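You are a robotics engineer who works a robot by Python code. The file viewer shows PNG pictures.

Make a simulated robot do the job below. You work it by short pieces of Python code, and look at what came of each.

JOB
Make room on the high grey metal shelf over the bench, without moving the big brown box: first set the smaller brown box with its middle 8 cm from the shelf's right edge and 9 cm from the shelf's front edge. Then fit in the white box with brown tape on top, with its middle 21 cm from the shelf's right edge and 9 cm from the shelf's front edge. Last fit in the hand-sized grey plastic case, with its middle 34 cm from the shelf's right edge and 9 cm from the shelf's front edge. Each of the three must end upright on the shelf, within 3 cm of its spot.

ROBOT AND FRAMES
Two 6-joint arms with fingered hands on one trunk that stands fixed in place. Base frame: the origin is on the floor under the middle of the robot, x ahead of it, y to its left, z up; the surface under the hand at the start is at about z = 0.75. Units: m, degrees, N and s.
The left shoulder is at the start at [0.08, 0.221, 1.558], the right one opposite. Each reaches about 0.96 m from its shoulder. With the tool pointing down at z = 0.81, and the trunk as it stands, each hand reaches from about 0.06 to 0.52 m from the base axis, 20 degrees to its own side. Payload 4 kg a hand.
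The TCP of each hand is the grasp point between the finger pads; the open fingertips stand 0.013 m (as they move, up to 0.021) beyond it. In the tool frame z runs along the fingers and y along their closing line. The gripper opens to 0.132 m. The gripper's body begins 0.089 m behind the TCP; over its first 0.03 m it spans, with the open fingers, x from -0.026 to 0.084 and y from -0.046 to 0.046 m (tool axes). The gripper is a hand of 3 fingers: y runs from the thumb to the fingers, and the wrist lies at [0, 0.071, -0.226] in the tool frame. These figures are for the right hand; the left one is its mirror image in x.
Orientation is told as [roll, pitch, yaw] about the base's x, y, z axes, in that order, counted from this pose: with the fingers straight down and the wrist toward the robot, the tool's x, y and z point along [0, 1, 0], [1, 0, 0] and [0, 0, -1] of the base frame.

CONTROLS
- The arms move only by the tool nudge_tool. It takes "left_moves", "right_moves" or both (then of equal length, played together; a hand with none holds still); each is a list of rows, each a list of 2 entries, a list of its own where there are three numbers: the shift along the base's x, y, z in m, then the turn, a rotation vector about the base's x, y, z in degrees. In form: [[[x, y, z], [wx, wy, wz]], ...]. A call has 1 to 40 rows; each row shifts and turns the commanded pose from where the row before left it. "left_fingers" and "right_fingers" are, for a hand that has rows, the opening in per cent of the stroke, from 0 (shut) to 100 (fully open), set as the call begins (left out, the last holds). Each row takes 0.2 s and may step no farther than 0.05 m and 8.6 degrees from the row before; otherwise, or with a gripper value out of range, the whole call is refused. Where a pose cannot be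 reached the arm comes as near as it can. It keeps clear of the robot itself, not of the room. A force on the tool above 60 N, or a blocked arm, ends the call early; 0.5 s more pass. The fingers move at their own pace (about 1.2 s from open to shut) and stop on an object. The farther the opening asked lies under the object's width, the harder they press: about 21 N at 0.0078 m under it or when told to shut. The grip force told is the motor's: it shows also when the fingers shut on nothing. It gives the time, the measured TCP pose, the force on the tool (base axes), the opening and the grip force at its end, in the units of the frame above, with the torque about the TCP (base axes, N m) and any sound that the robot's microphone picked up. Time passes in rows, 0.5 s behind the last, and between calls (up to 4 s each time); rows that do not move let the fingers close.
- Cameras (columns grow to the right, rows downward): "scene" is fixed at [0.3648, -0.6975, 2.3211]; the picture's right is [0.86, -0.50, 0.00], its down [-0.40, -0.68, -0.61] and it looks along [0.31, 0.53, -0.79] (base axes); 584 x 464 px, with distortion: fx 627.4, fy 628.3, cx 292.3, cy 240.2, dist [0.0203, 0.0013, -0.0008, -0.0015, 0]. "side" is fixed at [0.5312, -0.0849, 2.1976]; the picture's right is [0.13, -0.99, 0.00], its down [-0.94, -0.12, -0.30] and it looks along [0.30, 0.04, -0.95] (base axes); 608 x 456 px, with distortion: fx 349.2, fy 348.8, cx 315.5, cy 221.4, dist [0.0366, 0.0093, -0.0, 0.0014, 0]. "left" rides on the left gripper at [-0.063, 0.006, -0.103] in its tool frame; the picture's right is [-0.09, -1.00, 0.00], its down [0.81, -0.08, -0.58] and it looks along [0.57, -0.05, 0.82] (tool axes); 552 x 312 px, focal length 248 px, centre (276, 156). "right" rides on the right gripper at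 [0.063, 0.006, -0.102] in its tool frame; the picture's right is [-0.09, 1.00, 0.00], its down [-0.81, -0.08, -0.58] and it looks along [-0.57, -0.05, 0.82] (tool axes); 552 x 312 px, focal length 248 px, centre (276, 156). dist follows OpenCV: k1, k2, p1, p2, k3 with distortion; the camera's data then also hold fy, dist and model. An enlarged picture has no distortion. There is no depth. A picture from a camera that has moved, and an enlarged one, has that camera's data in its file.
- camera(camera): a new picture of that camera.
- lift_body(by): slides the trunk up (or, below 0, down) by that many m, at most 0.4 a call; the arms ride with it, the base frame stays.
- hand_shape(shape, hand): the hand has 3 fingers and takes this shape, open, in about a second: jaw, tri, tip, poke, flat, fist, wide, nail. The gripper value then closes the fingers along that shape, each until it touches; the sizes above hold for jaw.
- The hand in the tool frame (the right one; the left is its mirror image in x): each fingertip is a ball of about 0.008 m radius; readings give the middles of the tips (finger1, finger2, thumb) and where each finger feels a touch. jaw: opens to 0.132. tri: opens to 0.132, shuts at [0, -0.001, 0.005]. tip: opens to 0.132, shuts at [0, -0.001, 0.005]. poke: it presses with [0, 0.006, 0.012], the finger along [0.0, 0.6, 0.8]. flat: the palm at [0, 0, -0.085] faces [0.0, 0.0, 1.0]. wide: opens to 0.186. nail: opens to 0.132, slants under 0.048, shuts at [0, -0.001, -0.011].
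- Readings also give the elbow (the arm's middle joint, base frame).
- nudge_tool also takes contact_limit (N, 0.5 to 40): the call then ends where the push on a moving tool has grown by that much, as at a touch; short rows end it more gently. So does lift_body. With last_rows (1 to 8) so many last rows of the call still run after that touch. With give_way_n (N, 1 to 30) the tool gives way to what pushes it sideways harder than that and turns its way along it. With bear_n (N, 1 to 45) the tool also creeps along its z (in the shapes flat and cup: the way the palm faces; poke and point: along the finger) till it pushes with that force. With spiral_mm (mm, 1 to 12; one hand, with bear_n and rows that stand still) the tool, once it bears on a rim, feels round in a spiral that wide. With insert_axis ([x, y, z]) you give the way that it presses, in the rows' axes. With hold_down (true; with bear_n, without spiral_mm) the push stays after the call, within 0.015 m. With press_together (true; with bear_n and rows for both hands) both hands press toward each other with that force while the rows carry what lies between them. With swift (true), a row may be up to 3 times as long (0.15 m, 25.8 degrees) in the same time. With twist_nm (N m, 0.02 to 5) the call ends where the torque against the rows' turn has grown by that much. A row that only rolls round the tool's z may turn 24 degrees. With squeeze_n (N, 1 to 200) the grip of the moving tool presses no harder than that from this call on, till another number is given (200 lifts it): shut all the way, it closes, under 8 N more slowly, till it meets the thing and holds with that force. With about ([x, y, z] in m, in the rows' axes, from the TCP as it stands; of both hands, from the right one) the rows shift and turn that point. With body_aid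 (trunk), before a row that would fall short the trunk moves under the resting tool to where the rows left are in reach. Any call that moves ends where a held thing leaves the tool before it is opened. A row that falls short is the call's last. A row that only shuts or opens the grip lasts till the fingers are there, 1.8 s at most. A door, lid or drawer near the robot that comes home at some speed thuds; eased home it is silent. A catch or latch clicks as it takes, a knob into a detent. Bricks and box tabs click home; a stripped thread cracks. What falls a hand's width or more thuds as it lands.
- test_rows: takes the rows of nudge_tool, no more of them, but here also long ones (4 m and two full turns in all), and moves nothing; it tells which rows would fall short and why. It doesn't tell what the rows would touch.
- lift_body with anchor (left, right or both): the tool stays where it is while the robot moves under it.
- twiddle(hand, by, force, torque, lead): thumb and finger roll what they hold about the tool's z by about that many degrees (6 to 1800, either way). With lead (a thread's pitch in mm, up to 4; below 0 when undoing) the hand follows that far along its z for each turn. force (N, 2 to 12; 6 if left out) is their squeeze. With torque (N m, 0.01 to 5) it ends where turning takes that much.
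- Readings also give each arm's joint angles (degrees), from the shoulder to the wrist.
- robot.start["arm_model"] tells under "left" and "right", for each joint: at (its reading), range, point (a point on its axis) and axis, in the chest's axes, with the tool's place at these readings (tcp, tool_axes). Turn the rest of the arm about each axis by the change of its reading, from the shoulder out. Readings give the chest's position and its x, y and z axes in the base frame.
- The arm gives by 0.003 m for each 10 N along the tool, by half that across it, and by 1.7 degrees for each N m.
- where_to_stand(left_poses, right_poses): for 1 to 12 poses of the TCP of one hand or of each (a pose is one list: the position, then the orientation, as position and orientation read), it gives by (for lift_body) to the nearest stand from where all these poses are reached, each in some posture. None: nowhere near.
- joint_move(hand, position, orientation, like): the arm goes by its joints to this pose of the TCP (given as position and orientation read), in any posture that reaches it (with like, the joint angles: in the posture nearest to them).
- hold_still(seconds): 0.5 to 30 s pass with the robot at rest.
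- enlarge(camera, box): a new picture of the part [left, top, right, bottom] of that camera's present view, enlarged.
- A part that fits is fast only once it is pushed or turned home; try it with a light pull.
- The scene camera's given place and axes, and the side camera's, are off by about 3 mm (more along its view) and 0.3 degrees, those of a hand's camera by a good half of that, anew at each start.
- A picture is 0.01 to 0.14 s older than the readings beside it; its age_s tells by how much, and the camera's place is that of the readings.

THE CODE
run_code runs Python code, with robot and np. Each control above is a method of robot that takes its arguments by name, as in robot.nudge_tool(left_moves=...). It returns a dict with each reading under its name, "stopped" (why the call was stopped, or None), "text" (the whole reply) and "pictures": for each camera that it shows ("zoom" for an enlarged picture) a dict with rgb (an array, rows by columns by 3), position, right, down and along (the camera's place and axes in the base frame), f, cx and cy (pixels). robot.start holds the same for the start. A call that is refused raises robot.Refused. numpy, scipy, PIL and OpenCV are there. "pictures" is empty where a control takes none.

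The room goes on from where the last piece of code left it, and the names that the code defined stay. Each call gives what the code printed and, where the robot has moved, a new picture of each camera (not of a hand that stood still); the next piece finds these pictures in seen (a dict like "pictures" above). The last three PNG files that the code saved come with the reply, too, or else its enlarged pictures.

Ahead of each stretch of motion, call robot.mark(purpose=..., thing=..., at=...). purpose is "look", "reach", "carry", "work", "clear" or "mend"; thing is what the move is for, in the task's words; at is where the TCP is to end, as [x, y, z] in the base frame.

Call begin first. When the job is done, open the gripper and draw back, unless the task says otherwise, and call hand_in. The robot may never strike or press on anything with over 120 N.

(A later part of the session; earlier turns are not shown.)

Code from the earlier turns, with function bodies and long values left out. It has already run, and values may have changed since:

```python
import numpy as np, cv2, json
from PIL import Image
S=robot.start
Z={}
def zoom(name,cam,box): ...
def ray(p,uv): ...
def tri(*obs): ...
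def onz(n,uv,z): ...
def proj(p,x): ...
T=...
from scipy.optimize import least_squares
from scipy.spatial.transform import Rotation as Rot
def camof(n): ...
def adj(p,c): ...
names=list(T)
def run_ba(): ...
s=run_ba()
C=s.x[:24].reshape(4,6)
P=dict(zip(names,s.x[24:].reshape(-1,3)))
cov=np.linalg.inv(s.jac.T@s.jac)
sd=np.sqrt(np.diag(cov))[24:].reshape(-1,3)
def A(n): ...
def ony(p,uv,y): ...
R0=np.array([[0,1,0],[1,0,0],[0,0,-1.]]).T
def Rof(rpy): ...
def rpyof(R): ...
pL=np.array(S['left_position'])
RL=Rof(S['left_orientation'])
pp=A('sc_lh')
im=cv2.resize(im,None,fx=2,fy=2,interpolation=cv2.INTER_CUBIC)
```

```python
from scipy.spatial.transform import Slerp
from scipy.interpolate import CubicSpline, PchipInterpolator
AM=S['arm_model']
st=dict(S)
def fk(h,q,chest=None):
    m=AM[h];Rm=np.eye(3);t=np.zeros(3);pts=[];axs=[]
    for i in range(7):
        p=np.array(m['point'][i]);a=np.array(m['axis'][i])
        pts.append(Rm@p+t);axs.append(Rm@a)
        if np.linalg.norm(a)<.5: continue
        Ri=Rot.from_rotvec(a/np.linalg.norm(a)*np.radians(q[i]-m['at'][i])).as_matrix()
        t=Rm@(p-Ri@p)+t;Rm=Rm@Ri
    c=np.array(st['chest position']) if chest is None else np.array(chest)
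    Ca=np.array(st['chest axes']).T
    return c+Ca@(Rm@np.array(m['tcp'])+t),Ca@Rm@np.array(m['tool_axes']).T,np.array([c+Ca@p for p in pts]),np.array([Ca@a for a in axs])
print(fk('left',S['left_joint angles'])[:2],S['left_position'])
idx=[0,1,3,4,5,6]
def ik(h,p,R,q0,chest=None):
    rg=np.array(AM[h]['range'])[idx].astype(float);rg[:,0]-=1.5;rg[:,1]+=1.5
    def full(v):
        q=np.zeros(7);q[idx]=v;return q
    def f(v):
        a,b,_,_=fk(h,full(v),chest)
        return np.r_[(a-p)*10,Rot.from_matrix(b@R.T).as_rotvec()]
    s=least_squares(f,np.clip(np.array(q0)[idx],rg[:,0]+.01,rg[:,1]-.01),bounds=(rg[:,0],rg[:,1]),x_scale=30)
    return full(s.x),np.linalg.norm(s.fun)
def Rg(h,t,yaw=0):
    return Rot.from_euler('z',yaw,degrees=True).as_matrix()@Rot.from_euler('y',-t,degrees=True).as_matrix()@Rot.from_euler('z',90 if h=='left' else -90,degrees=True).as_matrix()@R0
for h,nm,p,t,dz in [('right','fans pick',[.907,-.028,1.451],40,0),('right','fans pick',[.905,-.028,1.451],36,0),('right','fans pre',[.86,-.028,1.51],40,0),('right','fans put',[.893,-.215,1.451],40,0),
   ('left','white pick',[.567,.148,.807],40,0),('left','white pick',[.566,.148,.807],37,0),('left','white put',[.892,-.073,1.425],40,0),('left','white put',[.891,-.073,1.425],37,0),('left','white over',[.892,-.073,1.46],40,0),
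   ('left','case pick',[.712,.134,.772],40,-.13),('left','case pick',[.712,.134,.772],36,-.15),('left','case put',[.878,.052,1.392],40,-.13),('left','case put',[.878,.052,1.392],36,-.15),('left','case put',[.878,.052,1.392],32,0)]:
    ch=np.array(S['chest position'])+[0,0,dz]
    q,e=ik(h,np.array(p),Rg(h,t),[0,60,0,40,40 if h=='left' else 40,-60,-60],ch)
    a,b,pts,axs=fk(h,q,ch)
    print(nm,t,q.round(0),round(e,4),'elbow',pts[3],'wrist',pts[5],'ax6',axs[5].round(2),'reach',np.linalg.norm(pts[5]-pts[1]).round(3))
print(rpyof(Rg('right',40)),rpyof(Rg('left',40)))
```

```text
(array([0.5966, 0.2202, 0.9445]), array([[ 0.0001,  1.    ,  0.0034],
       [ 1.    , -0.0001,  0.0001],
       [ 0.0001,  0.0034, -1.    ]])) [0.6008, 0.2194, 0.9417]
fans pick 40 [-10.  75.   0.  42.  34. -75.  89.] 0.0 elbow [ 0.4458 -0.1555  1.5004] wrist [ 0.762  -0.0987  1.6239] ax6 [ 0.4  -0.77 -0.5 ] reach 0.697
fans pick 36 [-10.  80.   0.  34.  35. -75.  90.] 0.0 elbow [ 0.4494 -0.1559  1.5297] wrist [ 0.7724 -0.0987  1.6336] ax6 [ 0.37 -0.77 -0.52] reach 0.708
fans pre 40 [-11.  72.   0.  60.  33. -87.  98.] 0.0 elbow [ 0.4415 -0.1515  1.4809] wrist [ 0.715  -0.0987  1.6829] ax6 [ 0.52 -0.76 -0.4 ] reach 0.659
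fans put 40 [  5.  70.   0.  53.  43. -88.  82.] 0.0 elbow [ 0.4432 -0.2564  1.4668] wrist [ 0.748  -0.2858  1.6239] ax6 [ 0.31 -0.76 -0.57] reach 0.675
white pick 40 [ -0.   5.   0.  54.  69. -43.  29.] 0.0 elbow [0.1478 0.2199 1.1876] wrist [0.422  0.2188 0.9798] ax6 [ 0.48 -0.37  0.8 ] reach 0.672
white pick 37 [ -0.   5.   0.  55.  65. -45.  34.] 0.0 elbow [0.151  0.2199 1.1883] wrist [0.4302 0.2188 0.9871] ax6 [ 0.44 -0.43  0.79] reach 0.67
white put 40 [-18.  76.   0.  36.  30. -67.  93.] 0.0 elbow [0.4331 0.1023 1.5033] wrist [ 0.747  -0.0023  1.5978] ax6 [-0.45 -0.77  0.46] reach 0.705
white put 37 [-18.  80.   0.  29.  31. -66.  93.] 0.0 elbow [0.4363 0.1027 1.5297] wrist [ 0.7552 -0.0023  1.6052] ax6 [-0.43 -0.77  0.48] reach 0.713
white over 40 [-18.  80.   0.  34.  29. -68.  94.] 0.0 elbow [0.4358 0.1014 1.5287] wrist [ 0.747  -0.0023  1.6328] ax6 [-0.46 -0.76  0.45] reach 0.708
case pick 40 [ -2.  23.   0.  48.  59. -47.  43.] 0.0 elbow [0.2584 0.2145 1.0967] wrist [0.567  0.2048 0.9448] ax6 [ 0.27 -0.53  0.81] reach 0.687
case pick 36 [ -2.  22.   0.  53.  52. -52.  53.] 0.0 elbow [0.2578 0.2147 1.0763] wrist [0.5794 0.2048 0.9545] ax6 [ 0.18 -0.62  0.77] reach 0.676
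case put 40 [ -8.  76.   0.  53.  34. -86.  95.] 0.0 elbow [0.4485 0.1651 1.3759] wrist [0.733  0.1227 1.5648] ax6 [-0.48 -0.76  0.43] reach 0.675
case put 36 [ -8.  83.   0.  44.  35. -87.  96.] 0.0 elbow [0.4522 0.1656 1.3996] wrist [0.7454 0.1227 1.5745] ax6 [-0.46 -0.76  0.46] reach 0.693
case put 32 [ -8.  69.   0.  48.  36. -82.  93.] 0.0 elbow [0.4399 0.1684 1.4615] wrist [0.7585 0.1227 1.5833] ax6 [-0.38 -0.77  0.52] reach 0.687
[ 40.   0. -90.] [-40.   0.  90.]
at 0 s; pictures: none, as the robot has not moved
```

```python
cmd={h:(np.array(S[h+'_position']),Rof(S[h+'_orientation'])) for h in('left','right')}
def upd(r):
    for k,v in r.items():
        if k not in('pictures','text'): st[k]=v
    return r
def meas(h): return np.array(st[h+'_position']),Rof(st[h+'_orientation'])
def rblend(Ra,Rb,f): return Rot.from_rotvec(Rot.from_matrix(Rb@Ra.T).as_rotvec()*f).as_matrix()@Ra
def path(h,wps,step=0.042,ang=7.5,ease=True,n=None):
    """wps: list of (pos,R); smooth path from the commanded pose"""
    p0,Ra=cmd[h];W=[(p0,Ra)]+[(np.array(p,float),R) for p,R in wps]
    ps=np.array([w[0] for w in W]);rv=np.array([Rot.from_matrix(w[1]@Ra.T).as_rotvec() for w in W])
    d=np.maximum(np.linalg.norm(np.diff(ps,axis=0),axis=1)/step,np.degrees(np.linalg.norm(np.diff(rv,axis=0),axis=1))/ang)
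    u=np.r_[0,np.cumsum(np.maximum(d,1e-3))]
    fp=PchipInterpolator(u,ps);fr=PchipInterpolator(u,rv)
    uu=np.linspace(0,u[-1],600);pp=fp(uu);rr=Rot.from_rotvec(fr(uu))
    c=np.maximum(np.linalg.norm(np.diff(pp,axis=0),axis=1)/step,np.degrees((rr[1:]*rr[:-1].inv()).magnitude())/ang)+1e-9
    c=np.r_[0,np.cumsum(c)];L=c[-1]
    if n is None: n=max(1,int(np.ceil(L+(1.3 if ease and L>2 else 0))))
    w=np.ones(n)
    if ease and n>=4: w[0]=.55;w[-1]=.4;w[-2]=.75
    sN=np.cumsum(w)/w.sum()*L
    us=np.interp(sN,c,uu)
    return [(fp(x),Rot.from_rotvec(fr(x)).as_matrix()@Ra) for x in us]
def rows(h,poses):
    p,R=cmd[h];out=[]
    for q,Q in poses:
        out.append([[float(x) for x in (q-p)],[float(x) for x in np.degrees(Rot.from_matrix(Q@R.T).as_rotvec())]]);p,R=q,Q
    return out
def show(h,r):
    print('t',r['time_s'],'stopped',r['stopped'])
    for k in('position','orientation','force','wrist_torque','grip_width','gripper_force','fingertips','joint angles'):print(' ',h,k,r.get(h+'_'+k))
    print('  chest',r.get('chest position'))
    known=('position','orientation','force','wrist_torque','grip_width','gripper_force','fingertips','joint angles','elbow','shape','time_s','chest','trunk')
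    for l in r['text'].split('\n'):
        if not any(k in l.split(':')[0] for k in known): print('  |',l)
def go(h,poses,fingers=None,**kw):
    a={h+'_moves':rows(h,poses)}
    if fingers is not None:a[h+'_fingers']=fingers
    r=upd(robot.nudge_tool(**a,**kw))
    cmd[h]=meas(h) if r['stopped'] else poses[-1]
    show(h,r);return r
OB={'shelf':([.783,-.293,1.35],[1.155,.291,1.373]),'legR':([.783,-.293,.75],[.815,-.262,1.373]),'legL':([.783,.26,.75],[.815,.291,1.373]),
'big':([.80,.127,1.37],[1.10,.27,1.463]),'fans':([.84,-.093,1.37],[.941,.037,1.472]),'white':([.491,.098,.75],[.611,.197,.827]),'case':([.652,.09,.75],[.767,.177,.787]),
'bottle':([.364,.171,.75],[.419,.226,.875]),'cap':([.378,.185,.75],[.405,.212,.907]),'bench':([.28,-1.5,.7],[1.2,.28,.753]),'blue':([.74,.31,.7],[1.0,.8,1.08])}
def handpts(h,tipy):
    sx=1 if h=='right' else -1;out=[]
    th=np.arcsin((tipy-.028)/.114)-np.arcsin((.075-.028)/.114)
    for xs,sy in((0,-1),(.012,1),(-.012,1)):
        ch=np.array([[.036,-.087],[.060,-.05],[.0695,-.018],[.075,.004]])-[.028,-.1]
        ch=ch@np.array([[np.cos(th),-np.sin(th)],[np.sin(th),np.cos(th)]])+[.028,-.1]
        for i in range(3):
            for f in(0,.33,.66,1):
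                c=ch[i]*(1-f)+ch[i+1]*f;out.append(([xs,sy*c[0],c[1]],[.012,.011,.009][i]*(1-f)+[.011,.009,.008][i]*f,'finger'))
    for y in(-.02,0,.02): out.append(([0,y,-.113],.03,'palm'))
    out+=[([0,.02,-.15],.04,'palm'),([0,.04,-.185],.043,'flange'),([sx*.068,.006,-.108],.02,'cam')]
    return out
def dbox(p,b): 
    d=np.maximum(np.array(b[0])-p,p-np.array(b[1]));return np.linalg.norm(np.maximum(d,0))+min(d.max(),0)
def check(h,poses,tipy,held=None,skip=(),chest=None,q0=None,lim=.04):
    q=np.array(st[h+'_joint angles']) if q0 is None else q0;best={};emax=0;qs=[]
    for i,(p,R) in enumerate(poses):
        q,e=ik(h,p,R,q,chest);emax=max(emax,e);qs.append(q);a,b,pts,axs=fk(h,q,chest)
        sp=[(p+R@np.array(c),r,n) for c,r,n in handpts(h,tipy)]
        u=np.cross(axs[5],axs[4]);u/=np.linalg.norm(u);v=np.cross(axs[5],u)
        for sgn in(-1,1):
            for an in np.arange(0,6.28,.4): sp.append((pts[5]+sgn*.04*axs[5]+.04*(np.cos(an)*u+np.sin(an)*v),.006,'wrist'))
        for f in np.linspace(0,.85,8): sp.append((pts[3]*(1-f)+pts[5]*f,.05,'forearm'))
        if held is not None: sp+=[(p+R@c,0,'held') for c in held]
        for on,bx in OB.items():
            if on in skip: continue
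            for c,r,n in sp:
                d=dbox(c,bx)-r
                if d<best.get((on,n),(9,))[0]:best[(on,n)]=(round(float(d),4),i)
    print('ik err',round(emax,4),'rows',len(poses),'max dq',np.abs(np.diff(np.array(qs),axis=0)).max(0).round(0) if len(qs)>1 else '', 'end q',q.round(0))
    print({k:v for k,v in best.items() if v[0]<lim})
    return q
RF=Rg('right',40,1.0)
Ra=cmd['right'][1]
gF=np.array([.907,-.0285,1.451])
preF=gF-0.075*RF[:,2]
p1=path('right',[([.615,-.20,1.10],rblend(Ra,RF,.42)),([.655,-.135,1.32],rblend(Ra,RF,.88)),([.725,-.065,1.475],RF),([.80,-.032,1.52],RF),(preF,RF)])
check('right',p1,.101)
print(robot.test_rows(right_moves=rows('right',p1))['text'])
```

```text
ik err 1.0445 rows 22 max dq [ 2.  8.  0. 14.  5.  8. 10.] end q [-10. 102.   0.   1.  36. -75.  85.]
{('shelf', 'wrist'): (-0.0173, 7), ('shelf', 'forearm'): (0.0136, 8), ('legR', 'wrist'): (-0.0195, 9), ('legR', 'forearm'): (0.0136, 8)}
right hand would fall short: row 1, 2, 3, 4, 5, 6, 7, 8, 9, 10, 11, 12, 13, 14, 15, 16, 17, 19, 20, 21, 22 (row 1: joint 5 at its end (1 is at the shoulder); short by 0.013 m and 3.0 degrees; another posture of the arm reaches the last pose; with body_aid the robot looks for a place from which the rows are in reach)
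right fingertips at the last pose, as now bent (base frame): [[0.87, -0.103, 1.514], [0.852, -0.103, 1.498], [0.858, 0.046, 1.506]]
at 0 s; pictures: scene, side
```

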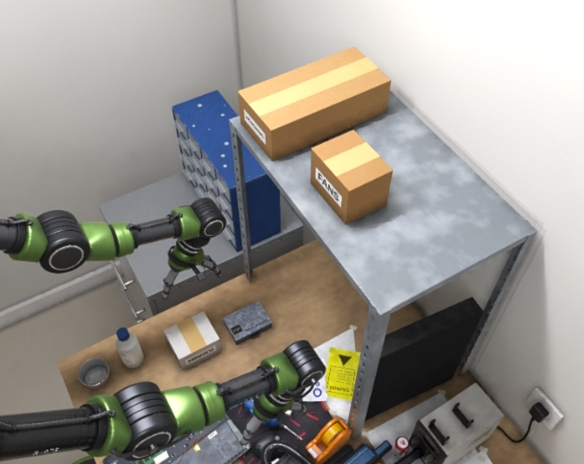

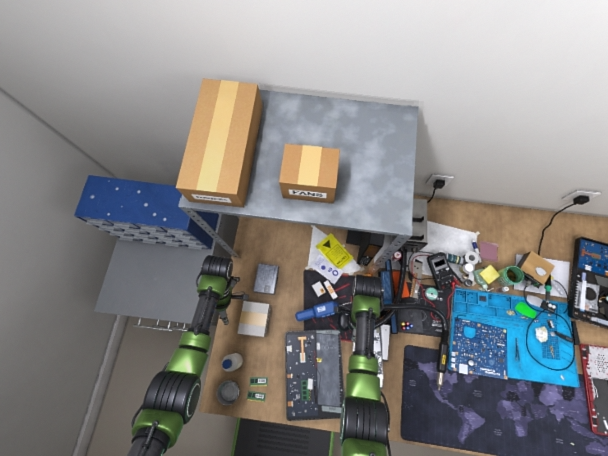

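```python
def Rty(h,t,f):
    s_=90 if h=='left' else -90
    return Rot.from_euler('y',-t,degrees=True).as_matrix()@Rot.from_euler('z',s_*f,degrees=True).as_matrix()@R0
p1=path('right',[([.625,-.215,1.0],Rty('right',17,.12)),([.65,-.195,1.12],Rty('right',34,.45)),([.68,-.14,1.31],Rty('right',44,.88)),([.735,-.07,1.47],Rty('right',43,.99)),([.805,-.034,1.52],RF),(preF,RF)],step=.044,ang=7.8)
check('right',p1,.101,lim=.06)
q=np.array(st['right_joint angles'])
for p,R in p1:
    q,e=ik('right',p,R,q);print(p.round(3),q.round(0),round(e,3))
print(robot.test_rows(right_moves=rows('right',p1))['text'])
```

```text
ik err 0.0461 rows 22 max dq [ 2.  7.  0. 15.  4.  5.  8.] end q [-11.  72.   0.  60.  34. -88.  97.]
{('fans', 'finger'): (0.0456, 21)}
[ 0.606 -0.22   0.953] [   0.   36.    0.   44.    1. -116.    2.] 0.001
[ 0.615 -0.218  0.973] [   0.   30.    0.   59.    4. -116.    6.] 0.046
[ 0.624 -0.215  0.996] [   1.   26.    0.   69.    7. -116.   11.] 0.04
[ 0.631 -0.212  1.022] [   1.   24.    0.   77.   11. -116.   17.] 0.029
[ 0.636 -0.208  1.046] [   1.   22.    0.   83.   15. -116.   23.] 0.008
[ 0.641 -0.204  1.071] [   2.   21.    0.   88.   20. -116.   29.] 0.0
[ 0.646 -0.199  1.099] [   2.   20.    0.   93.   24. -114.   37.] 0.0
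[ 0.652 -0.193  1.129] [   2.   20.    0.   97.   28. -113.   45.] 0.0
[ 0.656 -0.186  1.16 ] [   2.   21.    0.  101.   33. -111.   53.] 0.0
[ 0.661 -0.178  1.19 ] [   2.   21.    0.  104.   36. -109.   60.] 0.0
[ 0.665 -0.169  1.222] [   2.   22.    0.  108.   39. -106.   68.] 0.0
[ 0.67  -0.157  1.258] [   1.   23.    0.  111.   40. -103.   77.] 0.0
[ 0.678 -0.144  1.298] [  -1.   26.    0.  113.   39. -101.   85.] 0.0
[ 0.686 -0.13   1.338] [  -3.   31.    0.  113.   38. -101.   91.] 0.0
[ 0.696 -0.115  1.377] [  -5.   36.    0.  112.   37. -102.   96.] 0.0
[ 0.708 -0.098  1.414] [  -7.   41.    0.  109.   36. -103.  101.] 0.0
[ 0.723 -0.081  1.45 ] [  -8.   47.    0.  105.   35. -103.  104.] 0.0
[ 0.744 -0.063  1.482] [ -10.   54.    0.   98.   34. -102.  106.] 0.0
[ 0.773 -0.045  1.508] [ -11.   61.    0.   88.   34. -100.  106.] 0.0
[ 0.811 -0.033  1.52 ] [-11.  67.   0.  75.  33. -96. 103.] 0.0
[ 0.843 -0.03   1.515] [-11.  70.   0.  66.  33. -90.  99.] 0.0
[ 0.859 -0.029  1.508] [-11.  72.   0.  60.  34. -88.  97.] 0.0
right hand would fall short: row 1, 2, 3, 4, 5, 6, 7, 8, 9, 10, 11, 12, 13, 14, 15, 16, 17, 18, 19, 20, 21, 22 (row 1: joint 5 at its end (1 is at the shoulder); short by 0.011 m and 4.0 degrees; another posture of the arm reaches the last pose; with body_aid the robot looks for a place from which the rows are in reach)
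right fingertips at the last pose, as now bent (base frame): [[0.871, -0.103, 1.514], [0.852, -0.103, 1.498], [0.858, 0.046, 1.506]]
at 0 s; pictures: scene, side
```

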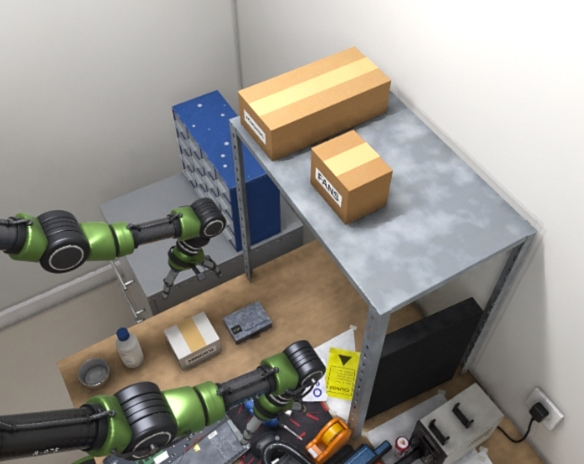

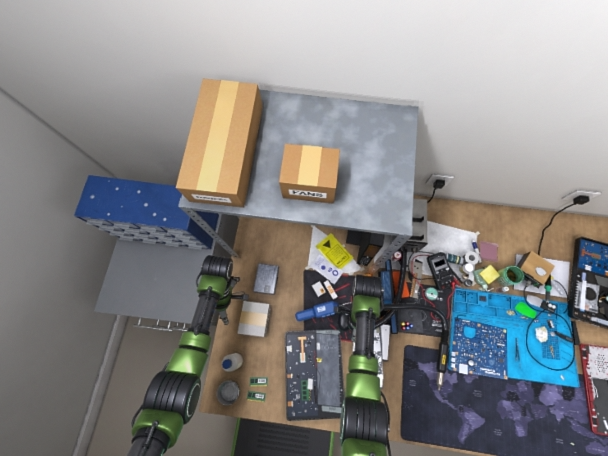

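```python
def jpath(h,qs,tail,chest=None,k=4,**kw):
    """joint-space waypoints from now, then Cartesian tail"""
    Q=np.array([st[h+'_joint angles']]+list(qs),float)
    u=np.r_[0,np.cumsum(np.linalg.norm(np.diff(Q,axis=0),axis=1))]
    f=PchipInterpolator(u,Q);off=cmd[h][0]-fk(h,Q[0],chest)[0]
    us=np.linspace(0,u[-1],k*len(qs)+1)[1:];W=[]
    for x in us:
        a,b,_,_=fk(h,f(x),chest);W.append((a+off*(1-x/u[-1]),b))
    return path(h,W+list(tail),**kw)
qm,_=ik('right',np.array([.685,-.15,1.28]),Rty('right',48,.95),[0,25,0,110,40,-95,80]);print(qm)
p1=jpath('right',[qm],[([.738,-.072,1.465],Rty('right',45,1)),([.805,-.034,1.52],RF),(preF,RF)],step=.044,ang=7.8)
check('right',p1,.101,lim=.06)
q=np.array(st['right_joint angles'])
for p,R in p1:
    q,e=ik('right',p,R,q);print(p.round(3),q.round(0),round(e,3))
print(robot.test_rows(right_moves=rows('right',p1))['text'])
```

```text
[ -0.1161  21.2363   0.     113.2508  39.7687 -90.1449  84.3579]
ik err 0.0 rows 24 max dq [ 2.  8.  0. 13.  4.  5.  7.] end q [-11.  72.   0.  60.  34. -88.  97.]
{('legR', 'finger'): (-0.0011, 7), ('fans', 'finger'): (0.0456, 23)}
[ 0.614 -0.22   0.949] [   0.   40.    0.   36.    2. -113.    3.] 0.0
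[ 0.637 -0.218  0.962] [   0.   38.    0.   42.    4. -112.    8.] 0.0
[ 0.657 -0.216  0.978] [   0.   37.    0.   48.    7. -111.   14.] 0.0
[ 0.675 -0.213  0.995] [  -0.   35.    0.   54.    9. -109.   20.] 0.0
[ 0.691 -0.21   1.015] [  -0.   34.    0.   59.   12. -107.   26.] 0.0
[ 0.705 -0.207  1.038] [  -0.   33.    0.   64.   15. -105.   32.] 0.0
[ 0.716 -0.203  1.063] [  -0.   32.    0.   70.   18. -104.   37.] 0.0
[ 0.72  -0.199  1.09 ] [  -0.   30.    0.   76.   21. -102.   44.] 0.0
[ 0.721 -0.194  1.117] [  -0.   28.    0.   83.   23. -101.   50.] 0.0
[ 0.721 -0.188  1.145] [ -0.  27.   0.  88.  26. -99.  56.] 0.0
[ 0.721 -0.182  1.176] [ -0.  26.   0.  93.  29. -97.  62.] 0.0
[ 0.716 -0.174  1.203] [  0.  25.   0.  98.  33. -95.  68.] 0.0
[ 0.704 -0.167  1.227] [  1.  22.   0. 104.  37. -92.  74.] 0.0
[ 0.689 -0.158  1.258] [  1.  20.   0. 111.  40. -90.  80.] 0.0
[ 0.686 -0.144  1.297] [ -1.  23.   0. 114.  39. -91.  87.] 0.0
[ 0.692 -0.129  1.336] [ -3.  28.   0. 114.  38. -94.  93.] 0.0
[ 0.701 -0.114  1.375] [ -5.  34.   0. 113.  36. -97.  97.] 0.0
[ 0.713 -0.098  1.412] [ -7.  40.   0. 110.  35. -99. 101.] 0.0
[ 0.729 -0.081  1.447] [  -8.   46.    0.  105.   34. -100.  103.] 0.0
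[ 0.748 -0.063  1.48 ] [ -10.   53.    0.   99.   34. -100.  105.] 0.0
[ 0.775 -0.045  1.508] [ -11.   60.    0.   88.   34. -100.  105.] 0.0
[ 0.812 -0.033  1.52 ] [-11.  67.   0.  75.  33. -95. 103.] 0.0
[ 0.843 -0.03   1.515] [-11.  70.   0.  66.  33. -90.  99.] 0.0
[ 0.859 -0.029  1.508] [-11.  72.   0.  60.  34. -88.  97.] 0.0
every row is in reach
right fingertips at the last pose, as now bent (base frame): [[0.87, -0.103, 1.514], [0.852, -0.104, 1.498], [0.858, 0.046, 1.506]]
at 0 s; pictures: scene, side
```

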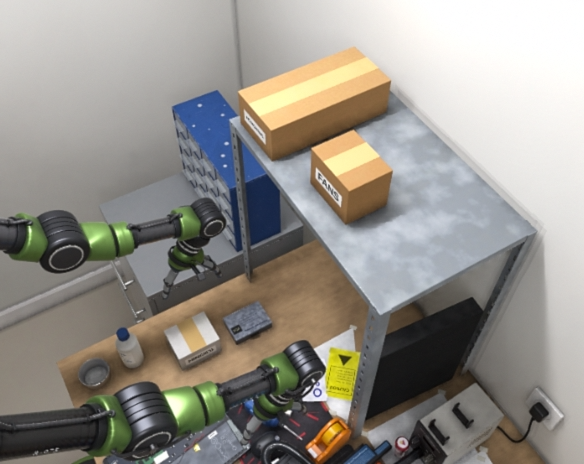

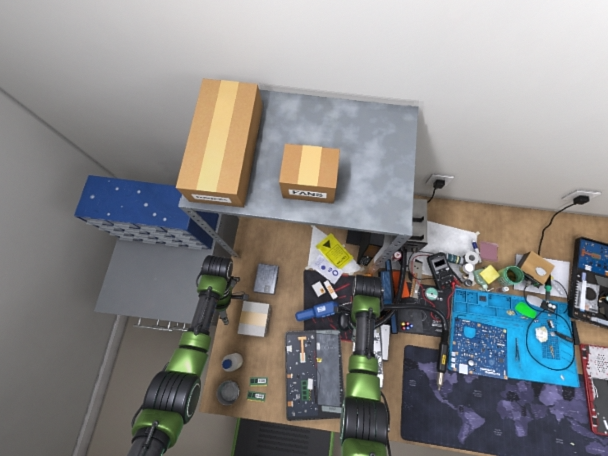

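```python
qa,_=ik('right',np.array([.645,-.19,1.01]),Rty('right',27,.45),[0,25,0,70,30,-100,40]);print(qa)
qm,_=ik('right',np.array([.675,-.14,1.25]),Rty('right',47,.95),[0,25,0,110,40,-95,80]);print(qm)
p1=jpath('right',[qa,qm],[([.735,-.072,1.46],Rty('right',45,1)),([.805,-.034,1.52],RF),(preF,RF)],step=.044,ang=7.8,k=3)
check('right',p1,.101,lim=.07)
q=np.array(st['right_joint angles'])
for p,R in p1:
    q,e=ik('right',p,R,q);print(p.round(3),q.round(0),round(e,3))
print(robot.test_rows(right_moves=rows('right',p1))['text'])
```

```text
[   1.6233   20.6297    0.       78.1525   25.2714 -103.6819   37.7863]
[ -1.4363  17.8533   0.     112.9858  38.9029 -87.4757  83.4371]
ik err 0.0 rows 24 max dq [ 2.  8.  0. 13.  5.  5.  7.] end q [-11.  72.   0.  60.  34. -88.  97.]
{('legR', 'finger'): (0.0549, 8), ('fans', 'finger'): (0.0456, 23)}
[ 0.602 -0.217  0.938] [   0.   38.    0.   38.    3. -114.    3.] 0.0
[ 0.604 -0.211  0.935] [   1.   34.    0.   46.    7. -112.    8.] 0.0
[ 0.608 -0.206  0.936] [   1.   30.    0.   53.   12. -111.   14.] 0.0
[ 0.614 -0.2    0.945] [   1.   27.    0.   60.   16. -109.   20.] 0.0
[ 0.622 -0.196  0.959] [   2.   24.    0.   66.   19. -107.   26.] 0.0
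[ 0.634 -0.193  0.982] [   2.   22.    0.   72.   23. -105.   32.] 0.0
[ 0.647 -0.189  1.01 ] [   2.   21.    0.   78.   25. -103.   38.] 0.0
[ 0.661 -0.186  1.042] [   1.   20.    0.   83.   28. -101.   44.] 0.0
[ 0.671 -0.182  1.078] [  1.  19.   0.  89.  30. -99.  51.] 0.0
[ 0.677 -0.175  1.114] [  1.  19.   0.  94.  32. -97.  57.] 0.0
[ 0.681 -0.167  1.15 ] [  0.  18.   0. 100.  34. -94.  64.] 0.0
[ 0.681 -0.159  1.185] [  0.  18.   0. 104.  37. -92.  71.] 0.0
[ 0.677 -0.15   1.215] [ -0.  17.   0. 109.  39. -88.  77.] 0.0
[ 0.675 -0.139  1.254] [ -2.  18.   0. 113.  39. -88.  84.] 0.0
[ 0.679 -0.127  1.295] [ -3.  22.   0. 115.  37. -91.  90.] 0.0
[ 0.686 -0.116  1.334] [ -5.  28.   0. 115.  36. -94.  95.] 0.0
[ 0.697 -0.104  1.373] [ -6.  33.   0. 113.  35. -97.  99.] 0.0
[ 0.711 -0.092  1.411] [ -7.  40.   0. 110.  34. -99. 102.] 0.0
[ 0.728 -0.078  1.447] [  -9.   46.    0.  105.   34. -100.  104.] 0.0
[ 0.748 -0.062  1.48 ] [ -10.   53.    0.   98.   34. -100.  105.] 0.0
[ 0.775 -0.045  1.508] [ -11.   60.    0.   88.   34. -100.  105.] 0.0
[ 0.812 -0.033  1.52 ] [-11.  67.   0.  75.  33. -95. 103.] 0.0
[ 0.843 -0.03   1.514] [-11.  70.   0.  66.  33. -90.  99.] 0.0
[ 0.859 -0.029  1.508] [-11.  72.   0.  60.  34. -88.  97.] 0.0
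every row is in reach
right fingertips at the last pose, as now bent (base frame): [[0.87, -0.103, 1.514], [0.852, -0.103, 1.498], [0.858, 0.046, 1.506]]
at 0 s; pictures: scene, side
```

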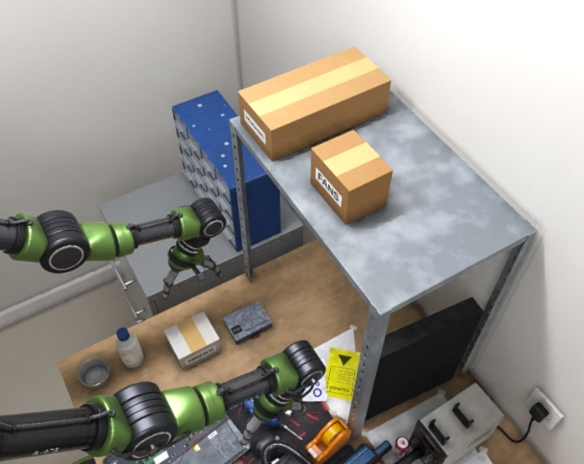

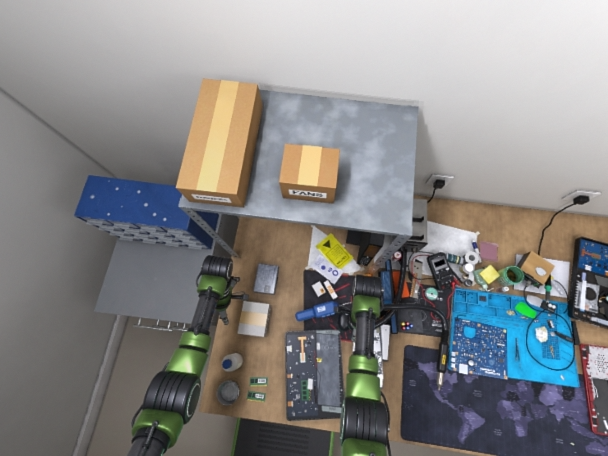

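```python
print('hose',tri(('r_top',(140,104)),('sc_rh',(200,402))))
robot.mark(purpose='reach',thing='smaller brown box',at=[float(x) for x in gF])
r=upd(robot.hand_shape(shape='wide',hand='right'));show('right',r)
r=go('right',p1)
```

```text
hose (array([ 0.5881, -0.2119,  0.8162]), [0.0049, 0.0049])
t 0.9 stopped None
  right position [0.6003, -0.2206, 0.9424]
  right orientation [0.0, 0.2, 0.0]
  right force [0.2, -0.2, -0.5]
  right wrist_torque [0.0, -0.01, 0.02]
  right grip_width 0.1834
  right gripper_force 0.0
  right fingertips [[0.0119, 0.1003, -0.0124], [-0.0117, 0.101, -0.0124], [0.0003, -0.101, -0.0126]]
  right joint angles [0.0, 38.8, 0.0, 37.2, 0.0, -115.9, 0.0]
  chest [0.0049, -0.0006, 1.5582]
t 7.0 stopped None
  right position [0.8572, -0.0286, 1.5086]
  right orientation [39.9, -0.2, -89.3]
  right force [-0.2, -0.4, 0.2]
  right wrist_torque [-0.03, -0.01, -0.02]
  right grip_width 0.1835
  right gripper_force 0.1
  right fingertips [[0.0119, 0.1003, -0.0124], [-0.0117, 0.101, -0.0124], [0.0001, -0.102, -0.0139]]
  right joint angles [-10.8, 71.3, 0.0, 62.9, 33.0, -89.0, 98.4]
  chest [0.0073, 0.0008, 1.5581]
  | right joints allow a turn about the tool's z of: [70.0, -70.0]
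at 7 s; pictures: scene, right, side
```

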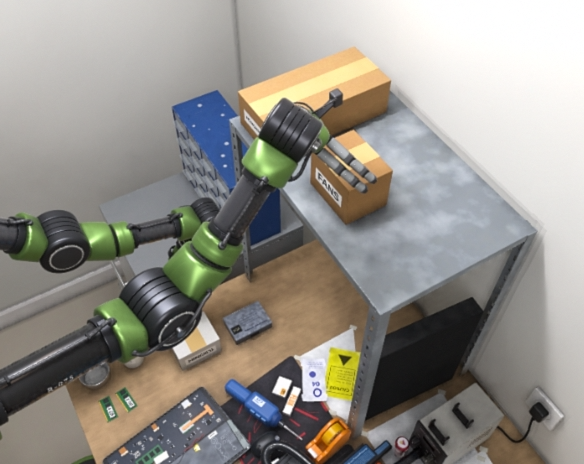

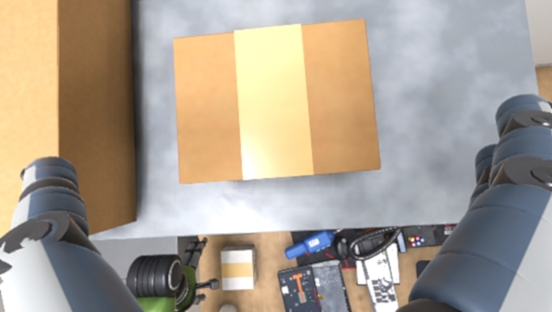

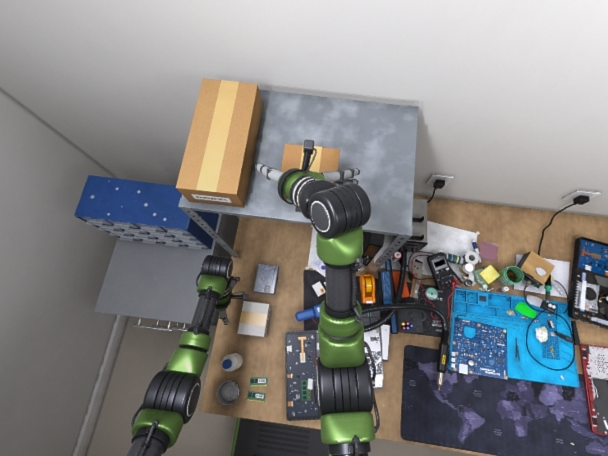

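```python
Z['R1']=seen['right'];p=Z['R1'];print({a:b for a,b in p.items() if a!='rgb'})
def up(name,p,k=2):
    im=cv2.resize(np.array(p['rgb']).astype(np.uint8),None,fx=k,fy=k,interpolation=cv2.INTER_CUBIC);Image.fromarray(im).save(name+'.png')
up('R1',p)
obs={'fans top BL':(173,38.5),'fans top BR':(365.5,18.5),'fans top FR':(381,169),'fans top FL':(179.5,183.5),'big bot FR':(136.5,220.5)}
for k,uv in obs.items():
    print(k,P[k],onz(p,uv,P[k][2]),tri((p,uv),*[(A(n),u) for n,u in T[k]]))
for uv in[(100,239.5),(280,231.5),(450,223),(525,5),(538,90)]:print(uv,onz(p,uv,1.372))
```

```text
{'position': array([ 0.8413, -0.0343,  1.6289]), 'right': array([-0.0574, -0.9968, -0.0564]), 'down': array([-0.9949,  0.0618, -0.0789]), 'along': array([ 0.0822,  0.0516, -0.9953]), 'f': 247.9, 'cx': 276.0, 'cy': 156.0, 'age_s': 0.027}
fans top BL [0.9387 0.0374 1.4709] [0.9389 0.0395 1.4709] (array([0.9387, 0.0381, 1.4711]), [0.0013, 0.0006, 0.0007])
fans top BR [ 0.9407 -0.0914  1.4711] [ 0.9409 -0.0899  1.4711] (array([ 0.9415, -0.0908,  1.4698]), [0.0005, 0.0004, 0.0007])
fans top FR [ 0.8416 -0.0932  1.4715] [ 0.8422 -0.0908  1.4715] (array([ 0.8424, -0.0923,  1.4696]), [0.0008, 0.0003, 0.0011])
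fans top FL [0.8398 0.0353 1.4719] [0.8404 0.0371 1.4719] (array([0.8402, 0.036 , 1.4716]), [0.0011, 0.0004, 0.0007])
big bot FR [0.8027 0.1277 1.3728] [0.8037 0.1293 1.3728] (array([0.8033, 0.1286, 1.3721]), [0.001, 0.0003, 0.0008])
(100, 239.5) [0.7858 0.1698 1.372 ]
(280, 231.5) [ 0.7855 -0.0206  1.372 ]
(450, 223) [ 0.7861 -0.1879  1.372 ]
(525, 5) [ 1.0027 -0.2869  1.372 ]
(538, 90) [ 0.9125 -0.2873  1.372 ]
at 7 s; pictures: R1.png
```

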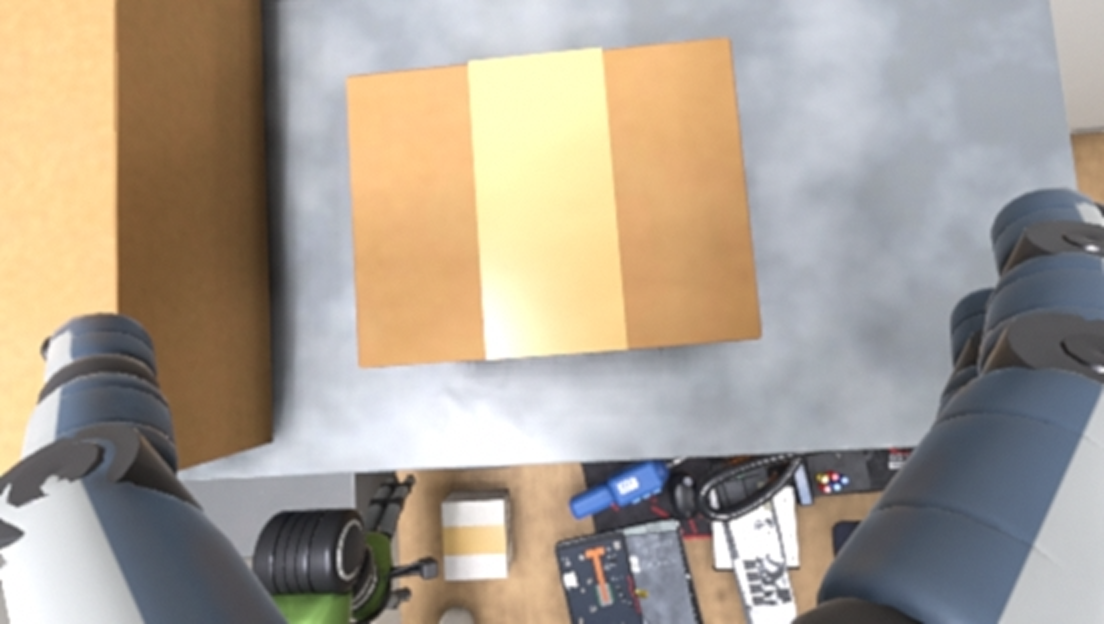

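```python
gF=np.array([.908,-.027,1.450])
p2=path('right',[(gF,RF)],step=.025)
r=go('right',p2)
r=go('right',[cmd['right']],fingers=0)
print(r['text'])
```

```text
t 8.6 stopped None
  right position [0.907, -0.0287, 1.4511]
  right orientation [39.9, -0.2, -89.3]
  right force [0.0, 0.3, 0.4]
  right wrist_torque [0.02, 0.01, 0.0]
  right grip_width 0.1835
  right gripper_force 0.1
  right fingertips [[0.0119, 0.1003, -0.0124], [-0.0117, 0.101, -0.0124], [0.0001, -0.102, -0.0139]]
  right joint angles [-10.1, 73.8, 0.0, 46.0, 34.5, -77.4, 89.9]
  chest [0.0074, 0.0009, 1.5581]
  | right joints allow a turn about the tool's z of: [70.0, -20.0]
t 10.6 stopped None
  right position [0.9052, -0.0278, 1.4509]
  right orientation [39.9, -0.2, -89.3]
  right force [0.4, -0.4, -0.1]
  right wrist_torque [0.02, 0.02, 0.03]
  right grip_width 0.1556
  right gripper_force 9.8
  right fingertips [[0.0122, 0.0752, 0.0039], [-0.0124, 0.0871, -0.0029], [0.0001, -0.0887, -0.0047]]
  right joint angles [-10.0, 73.7, 0.0, 46.2, 34.5, -77.5, 90.0]
  chest [0.0073, 0.0007, 1.5581]
  | right_touch: [[0.0095, 0.0638, -0.0169], -, -]
  | right joints allow a turn about the tool's z of: [70.0, -20.0]
time_s: 10.6
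left_position: [0.601, 0.2196, 0.9418]
left_orientation: [0.1, 0.1, -0.1]
left_force: [-0.2, 0.3, -0.4]
left_mean force: [-0.19, -0.05, -0.14]
left_wrist_torque: [0.0, 0.0, 0.0]
left_grip_width: 0.1319
left_gripper_force: 0.0
left_shape: jaw
left_fingertips: [[-0.0129, 0.0743, 0.0045], [0.0122, 0.0735, 0.0046], [0.0003, -0.0753, 0.0035]]
left_joint angles: [0.0, 38.7, 0.0, 37.4, 0.0, -116.0, 0.0]
left_elbow: [0.3451, 0.2212, 1.2882]
right_position: [0.9052, -0.0278, 1.4509]
right_orientation: [39.9, -0.2, -89.3]
right_force: [0.4, -0.4, -0.1]
right_mean force: [-0.12, 0.0, 0.31]
right_wrist_torque: [0.02, 0.02, 0.03]
right_grip_width: 0.1556
right_gripper_force: 9.8
right_shape: wide
right_fingertips: [[0.0122, 0.0752, 0.0039], [-0.0124, 0.0871, -0.0029], [0.0001, -0.0887, -0.0047]]
right_touch: [[0.0095, 0.0638, -0.0169], -, -]
right_joint angles: [-10.0, 73.7, 0.0, 46.2, 34.5, -77.5, 90.0]
right_elbow: [0.4482, -0.1555, 1.4914]
right joints allow a turn about the tool's z of: [70.0, -20.0]
trunk travel left (down, up): [-0.811, 0.029]
chest position: [0.0073, 0.0007, 1.5581]
chest axes: [[1.0, -0.0001, -0.004], [0.0001, 1.0, -0.0003], [0.004, 0.0003, 1.0]]
at 11 s; pictures: scene, right, side
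```

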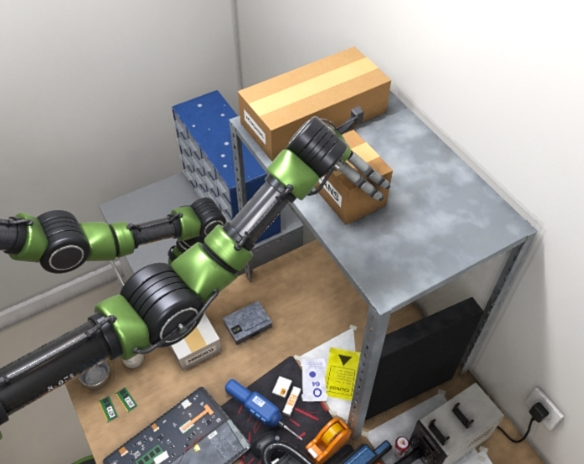

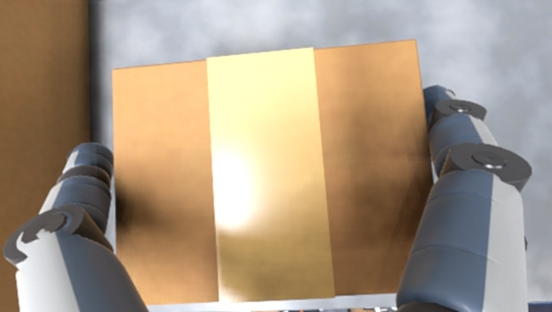

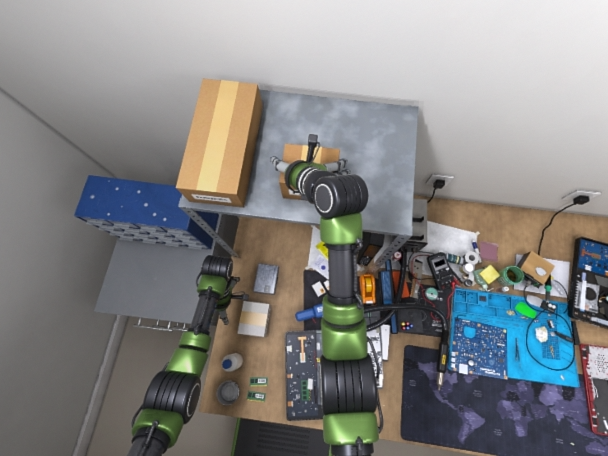

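```python
r=upd(robot.camera(camera='right'));print(r['text'])
p=r['pictures']['right'];Z['R2']=p;up('R2',p)
for uv in[(112.5,69),(416,39.5)]:print(onz(p,uv,1.4708))
zoom('sc_g','scene',[300,110,410,230]);zoom('sd_g','side',[260,125,360,215])
```

```text
taken
[0.9375 0.0394 1.4708]
[ 0.9393 -0.0888  1.4708]
sc_g {'position': array([ 0.3648, -0.6975,  2.3211]), 'right': array([ 0.8647, -0.5022,  0.    ]), 'down': array([-0.3975, -0.6844, -0.6112]), 'along': array([ 0.3069,  0.5285, -0.7915]), 'f': 2423.0, 'cx': 49.7, 'cy': 501.4, 'age_s': 0.031, 'rgb': (462, 584, 3)}
sd_g {'position': array([ 0.5312, -0.0849,  2.1976]), 'right': array([ 0.1303, -0.9915,  0.    ]), 'down': array([-0.945 , -0.1242, -0.3026]), 'along': array([ 0.3001,  0.0394, -0.9531]), 'f': 1766.3, 'cx': 331.8, 'cy': 486.5, 'age_s': 0.019, 'rgb': (454, 608, 3)}
at 11 s; pictures: R2.png, sc_g.png, sd_g.png
```

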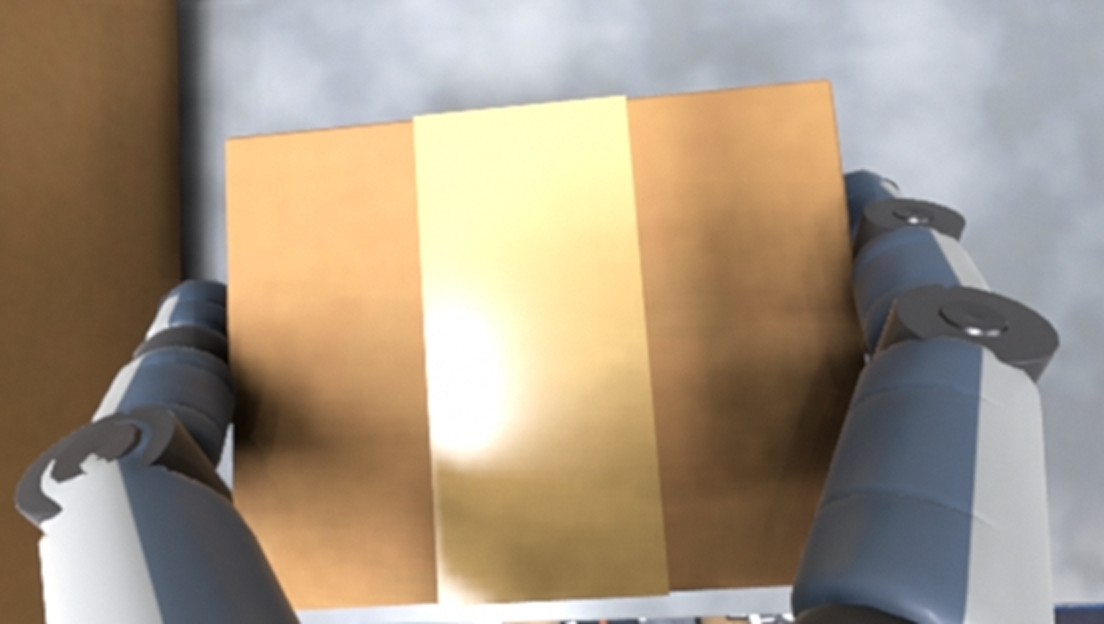

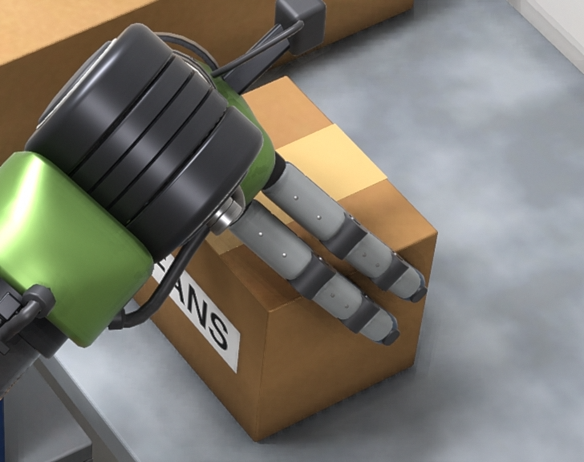

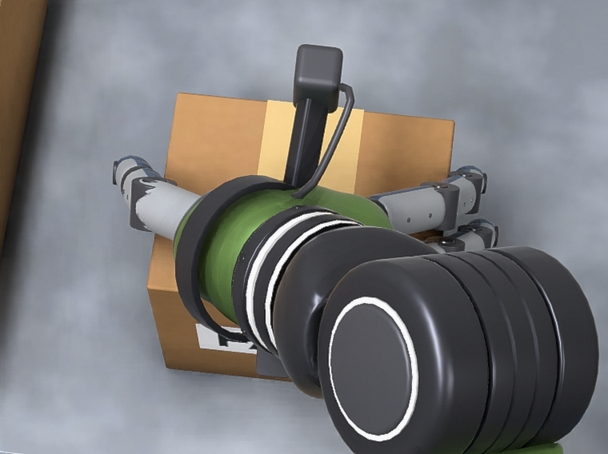

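```python
robot.mark(purpose='carry',thing='smaller brown box',at=[0.893,-0.213,1.45])
p0,R_=cmd['right']
r=go('right',[(p0+[0,0,.004],R_),(p0+[0,0,.009],R_),(p0+[0,0,.015],R_)])
p=robot.camera(camera='right')['pictures']['right'];Z['R3']=p;up('R3',p)
zoom('sc_g2','scene',[300,110,410,230]);
```

```text
t 12.1 stopped None
  right position [0.9054, -0.0274, 1.4675]
  right orientation [39.9, -0.2, -89.3]
  right force [-1.2, 0.6, -4.4]
  right wrist_torque [0.0, 0.0, -0.02]
  right grip_width 0.1339
  right gripper_force 21.0
  right fingertips [[0.012, 0.0681, 0.005], [-0.0122, 0.0746, 0.0029], [0.0003, -0.0791, 0.0012]]
  right joint angles [-10.2, 75.3, 0.0, 45.6, 34.2, -78.1, 90.6]
  chest [0.0077, 0.0007, 1.5581]
  | right_touch: [[0.0115, 0.0628, 0.0021], [-0.0136, 0.062, -0.0327], [-0.002, -0.0654, -0.0216]]
  | right joints allow a turn about the tool's z of: [70.0, -20.0]
sc_g2 {'position': array([ 0.3648, -0.6975,  2.3211]), 'right': array([ 0.8647, -0.5022,  0.    ]), 'down': array([-0.3975, -0.6844, -0.6112]), 'along': array([ 0.3069,  0.5285, -0.7915]), 'f': 2423.0, 'cx': 49.7, 'cy': 501.4, 'age_s': 0.037, 'rgb': (462, 584, 3)}
at 12 s; pictures: scene, right, side, R3.png, sc_g2.png
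```

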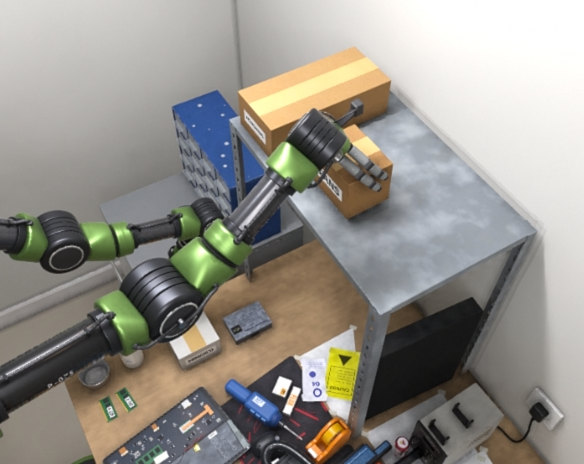

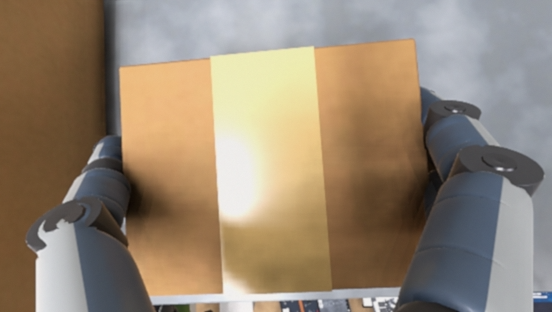

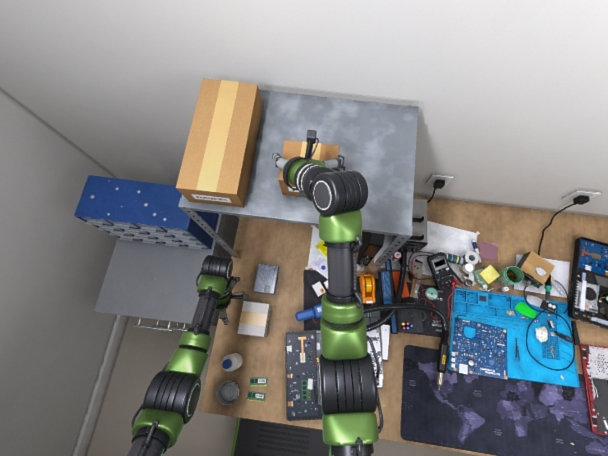

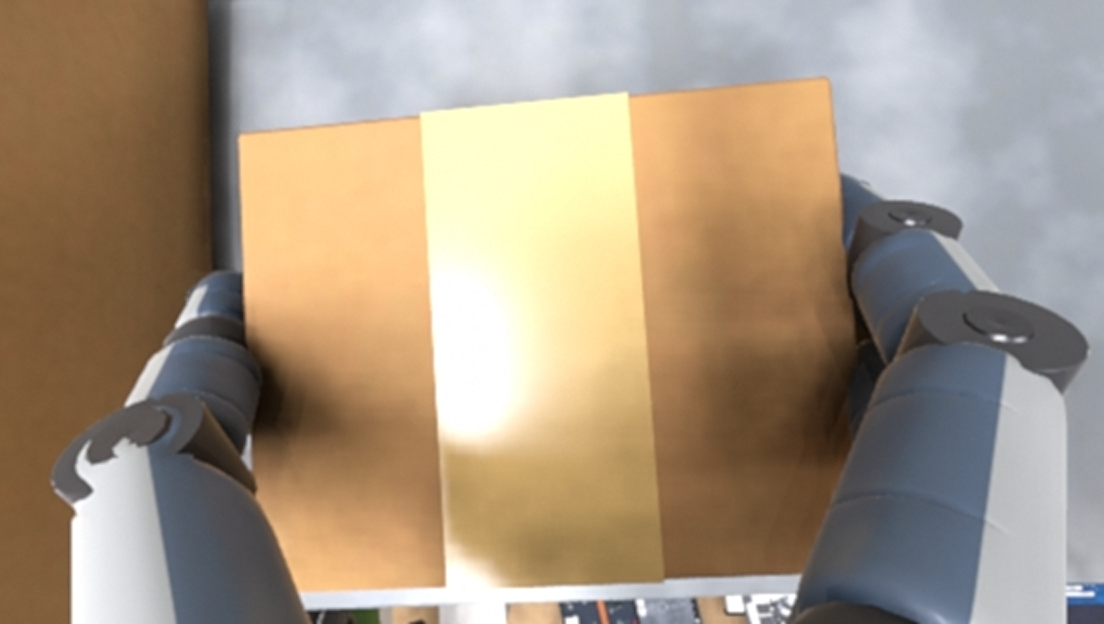

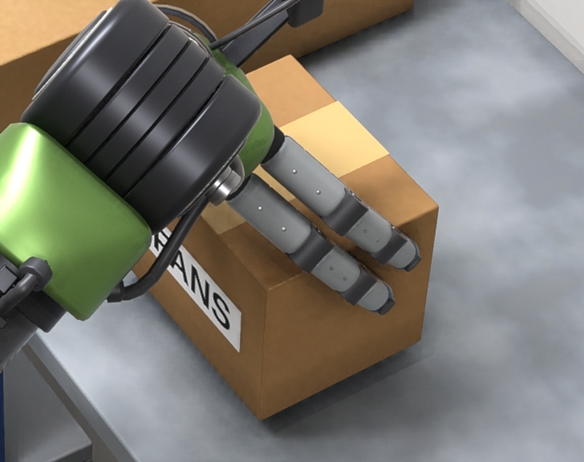

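```python
def fitbox(dims,obs,x0):
    """obs: (picture, corner signs, uv); returns centre, rotvec"""
    def f(v):
        Rm=Rot.from_rotvec(v[3:]).as_matrix()
        return np.concatenate([proj(p,v[:3]+Rm@(np.array(s_)*dims/2))-uv for p,s_,uv in obs])
    s_=least_squares(f,np.r_[x0,0,0,0]);print('centre',s_.x[:3],'rot',np.degrees(s_.x[3:]).round(1),'rms',np.sqrt(np.mean(s_.fun**2)).round(2));return s_.x
dF=np.array([.0987,.1285,.0985])
a=A('sc_g2');p=Z['R3']
v=fitbox(dF,[(p,(1,1,1),(119.5,67)),(p,(1,-1,1),(414.5,38.5)),(a,(1,1,1),(292,54)),(a,(1,-1,1),(439,206)),(a,(-1,-1,1),(268,290)),(a,(-1,-1,-1),(261,420)),(a,(1,-1,-1),(420,341))],[.89,-.027,1.435])
print(v[:3]-meas('right')[0], 'bottom',v[2]-dF[2]/2)
```

```text
centre [ 0.8942 -0.024   1.4322] rot [-0.8 -1.9  0.1] rms 1.29
[-0.0112  0.0034 -0.0353] bottom 1.3829004857493865
at 12 s; pictures: none, as the robot has not moved
```

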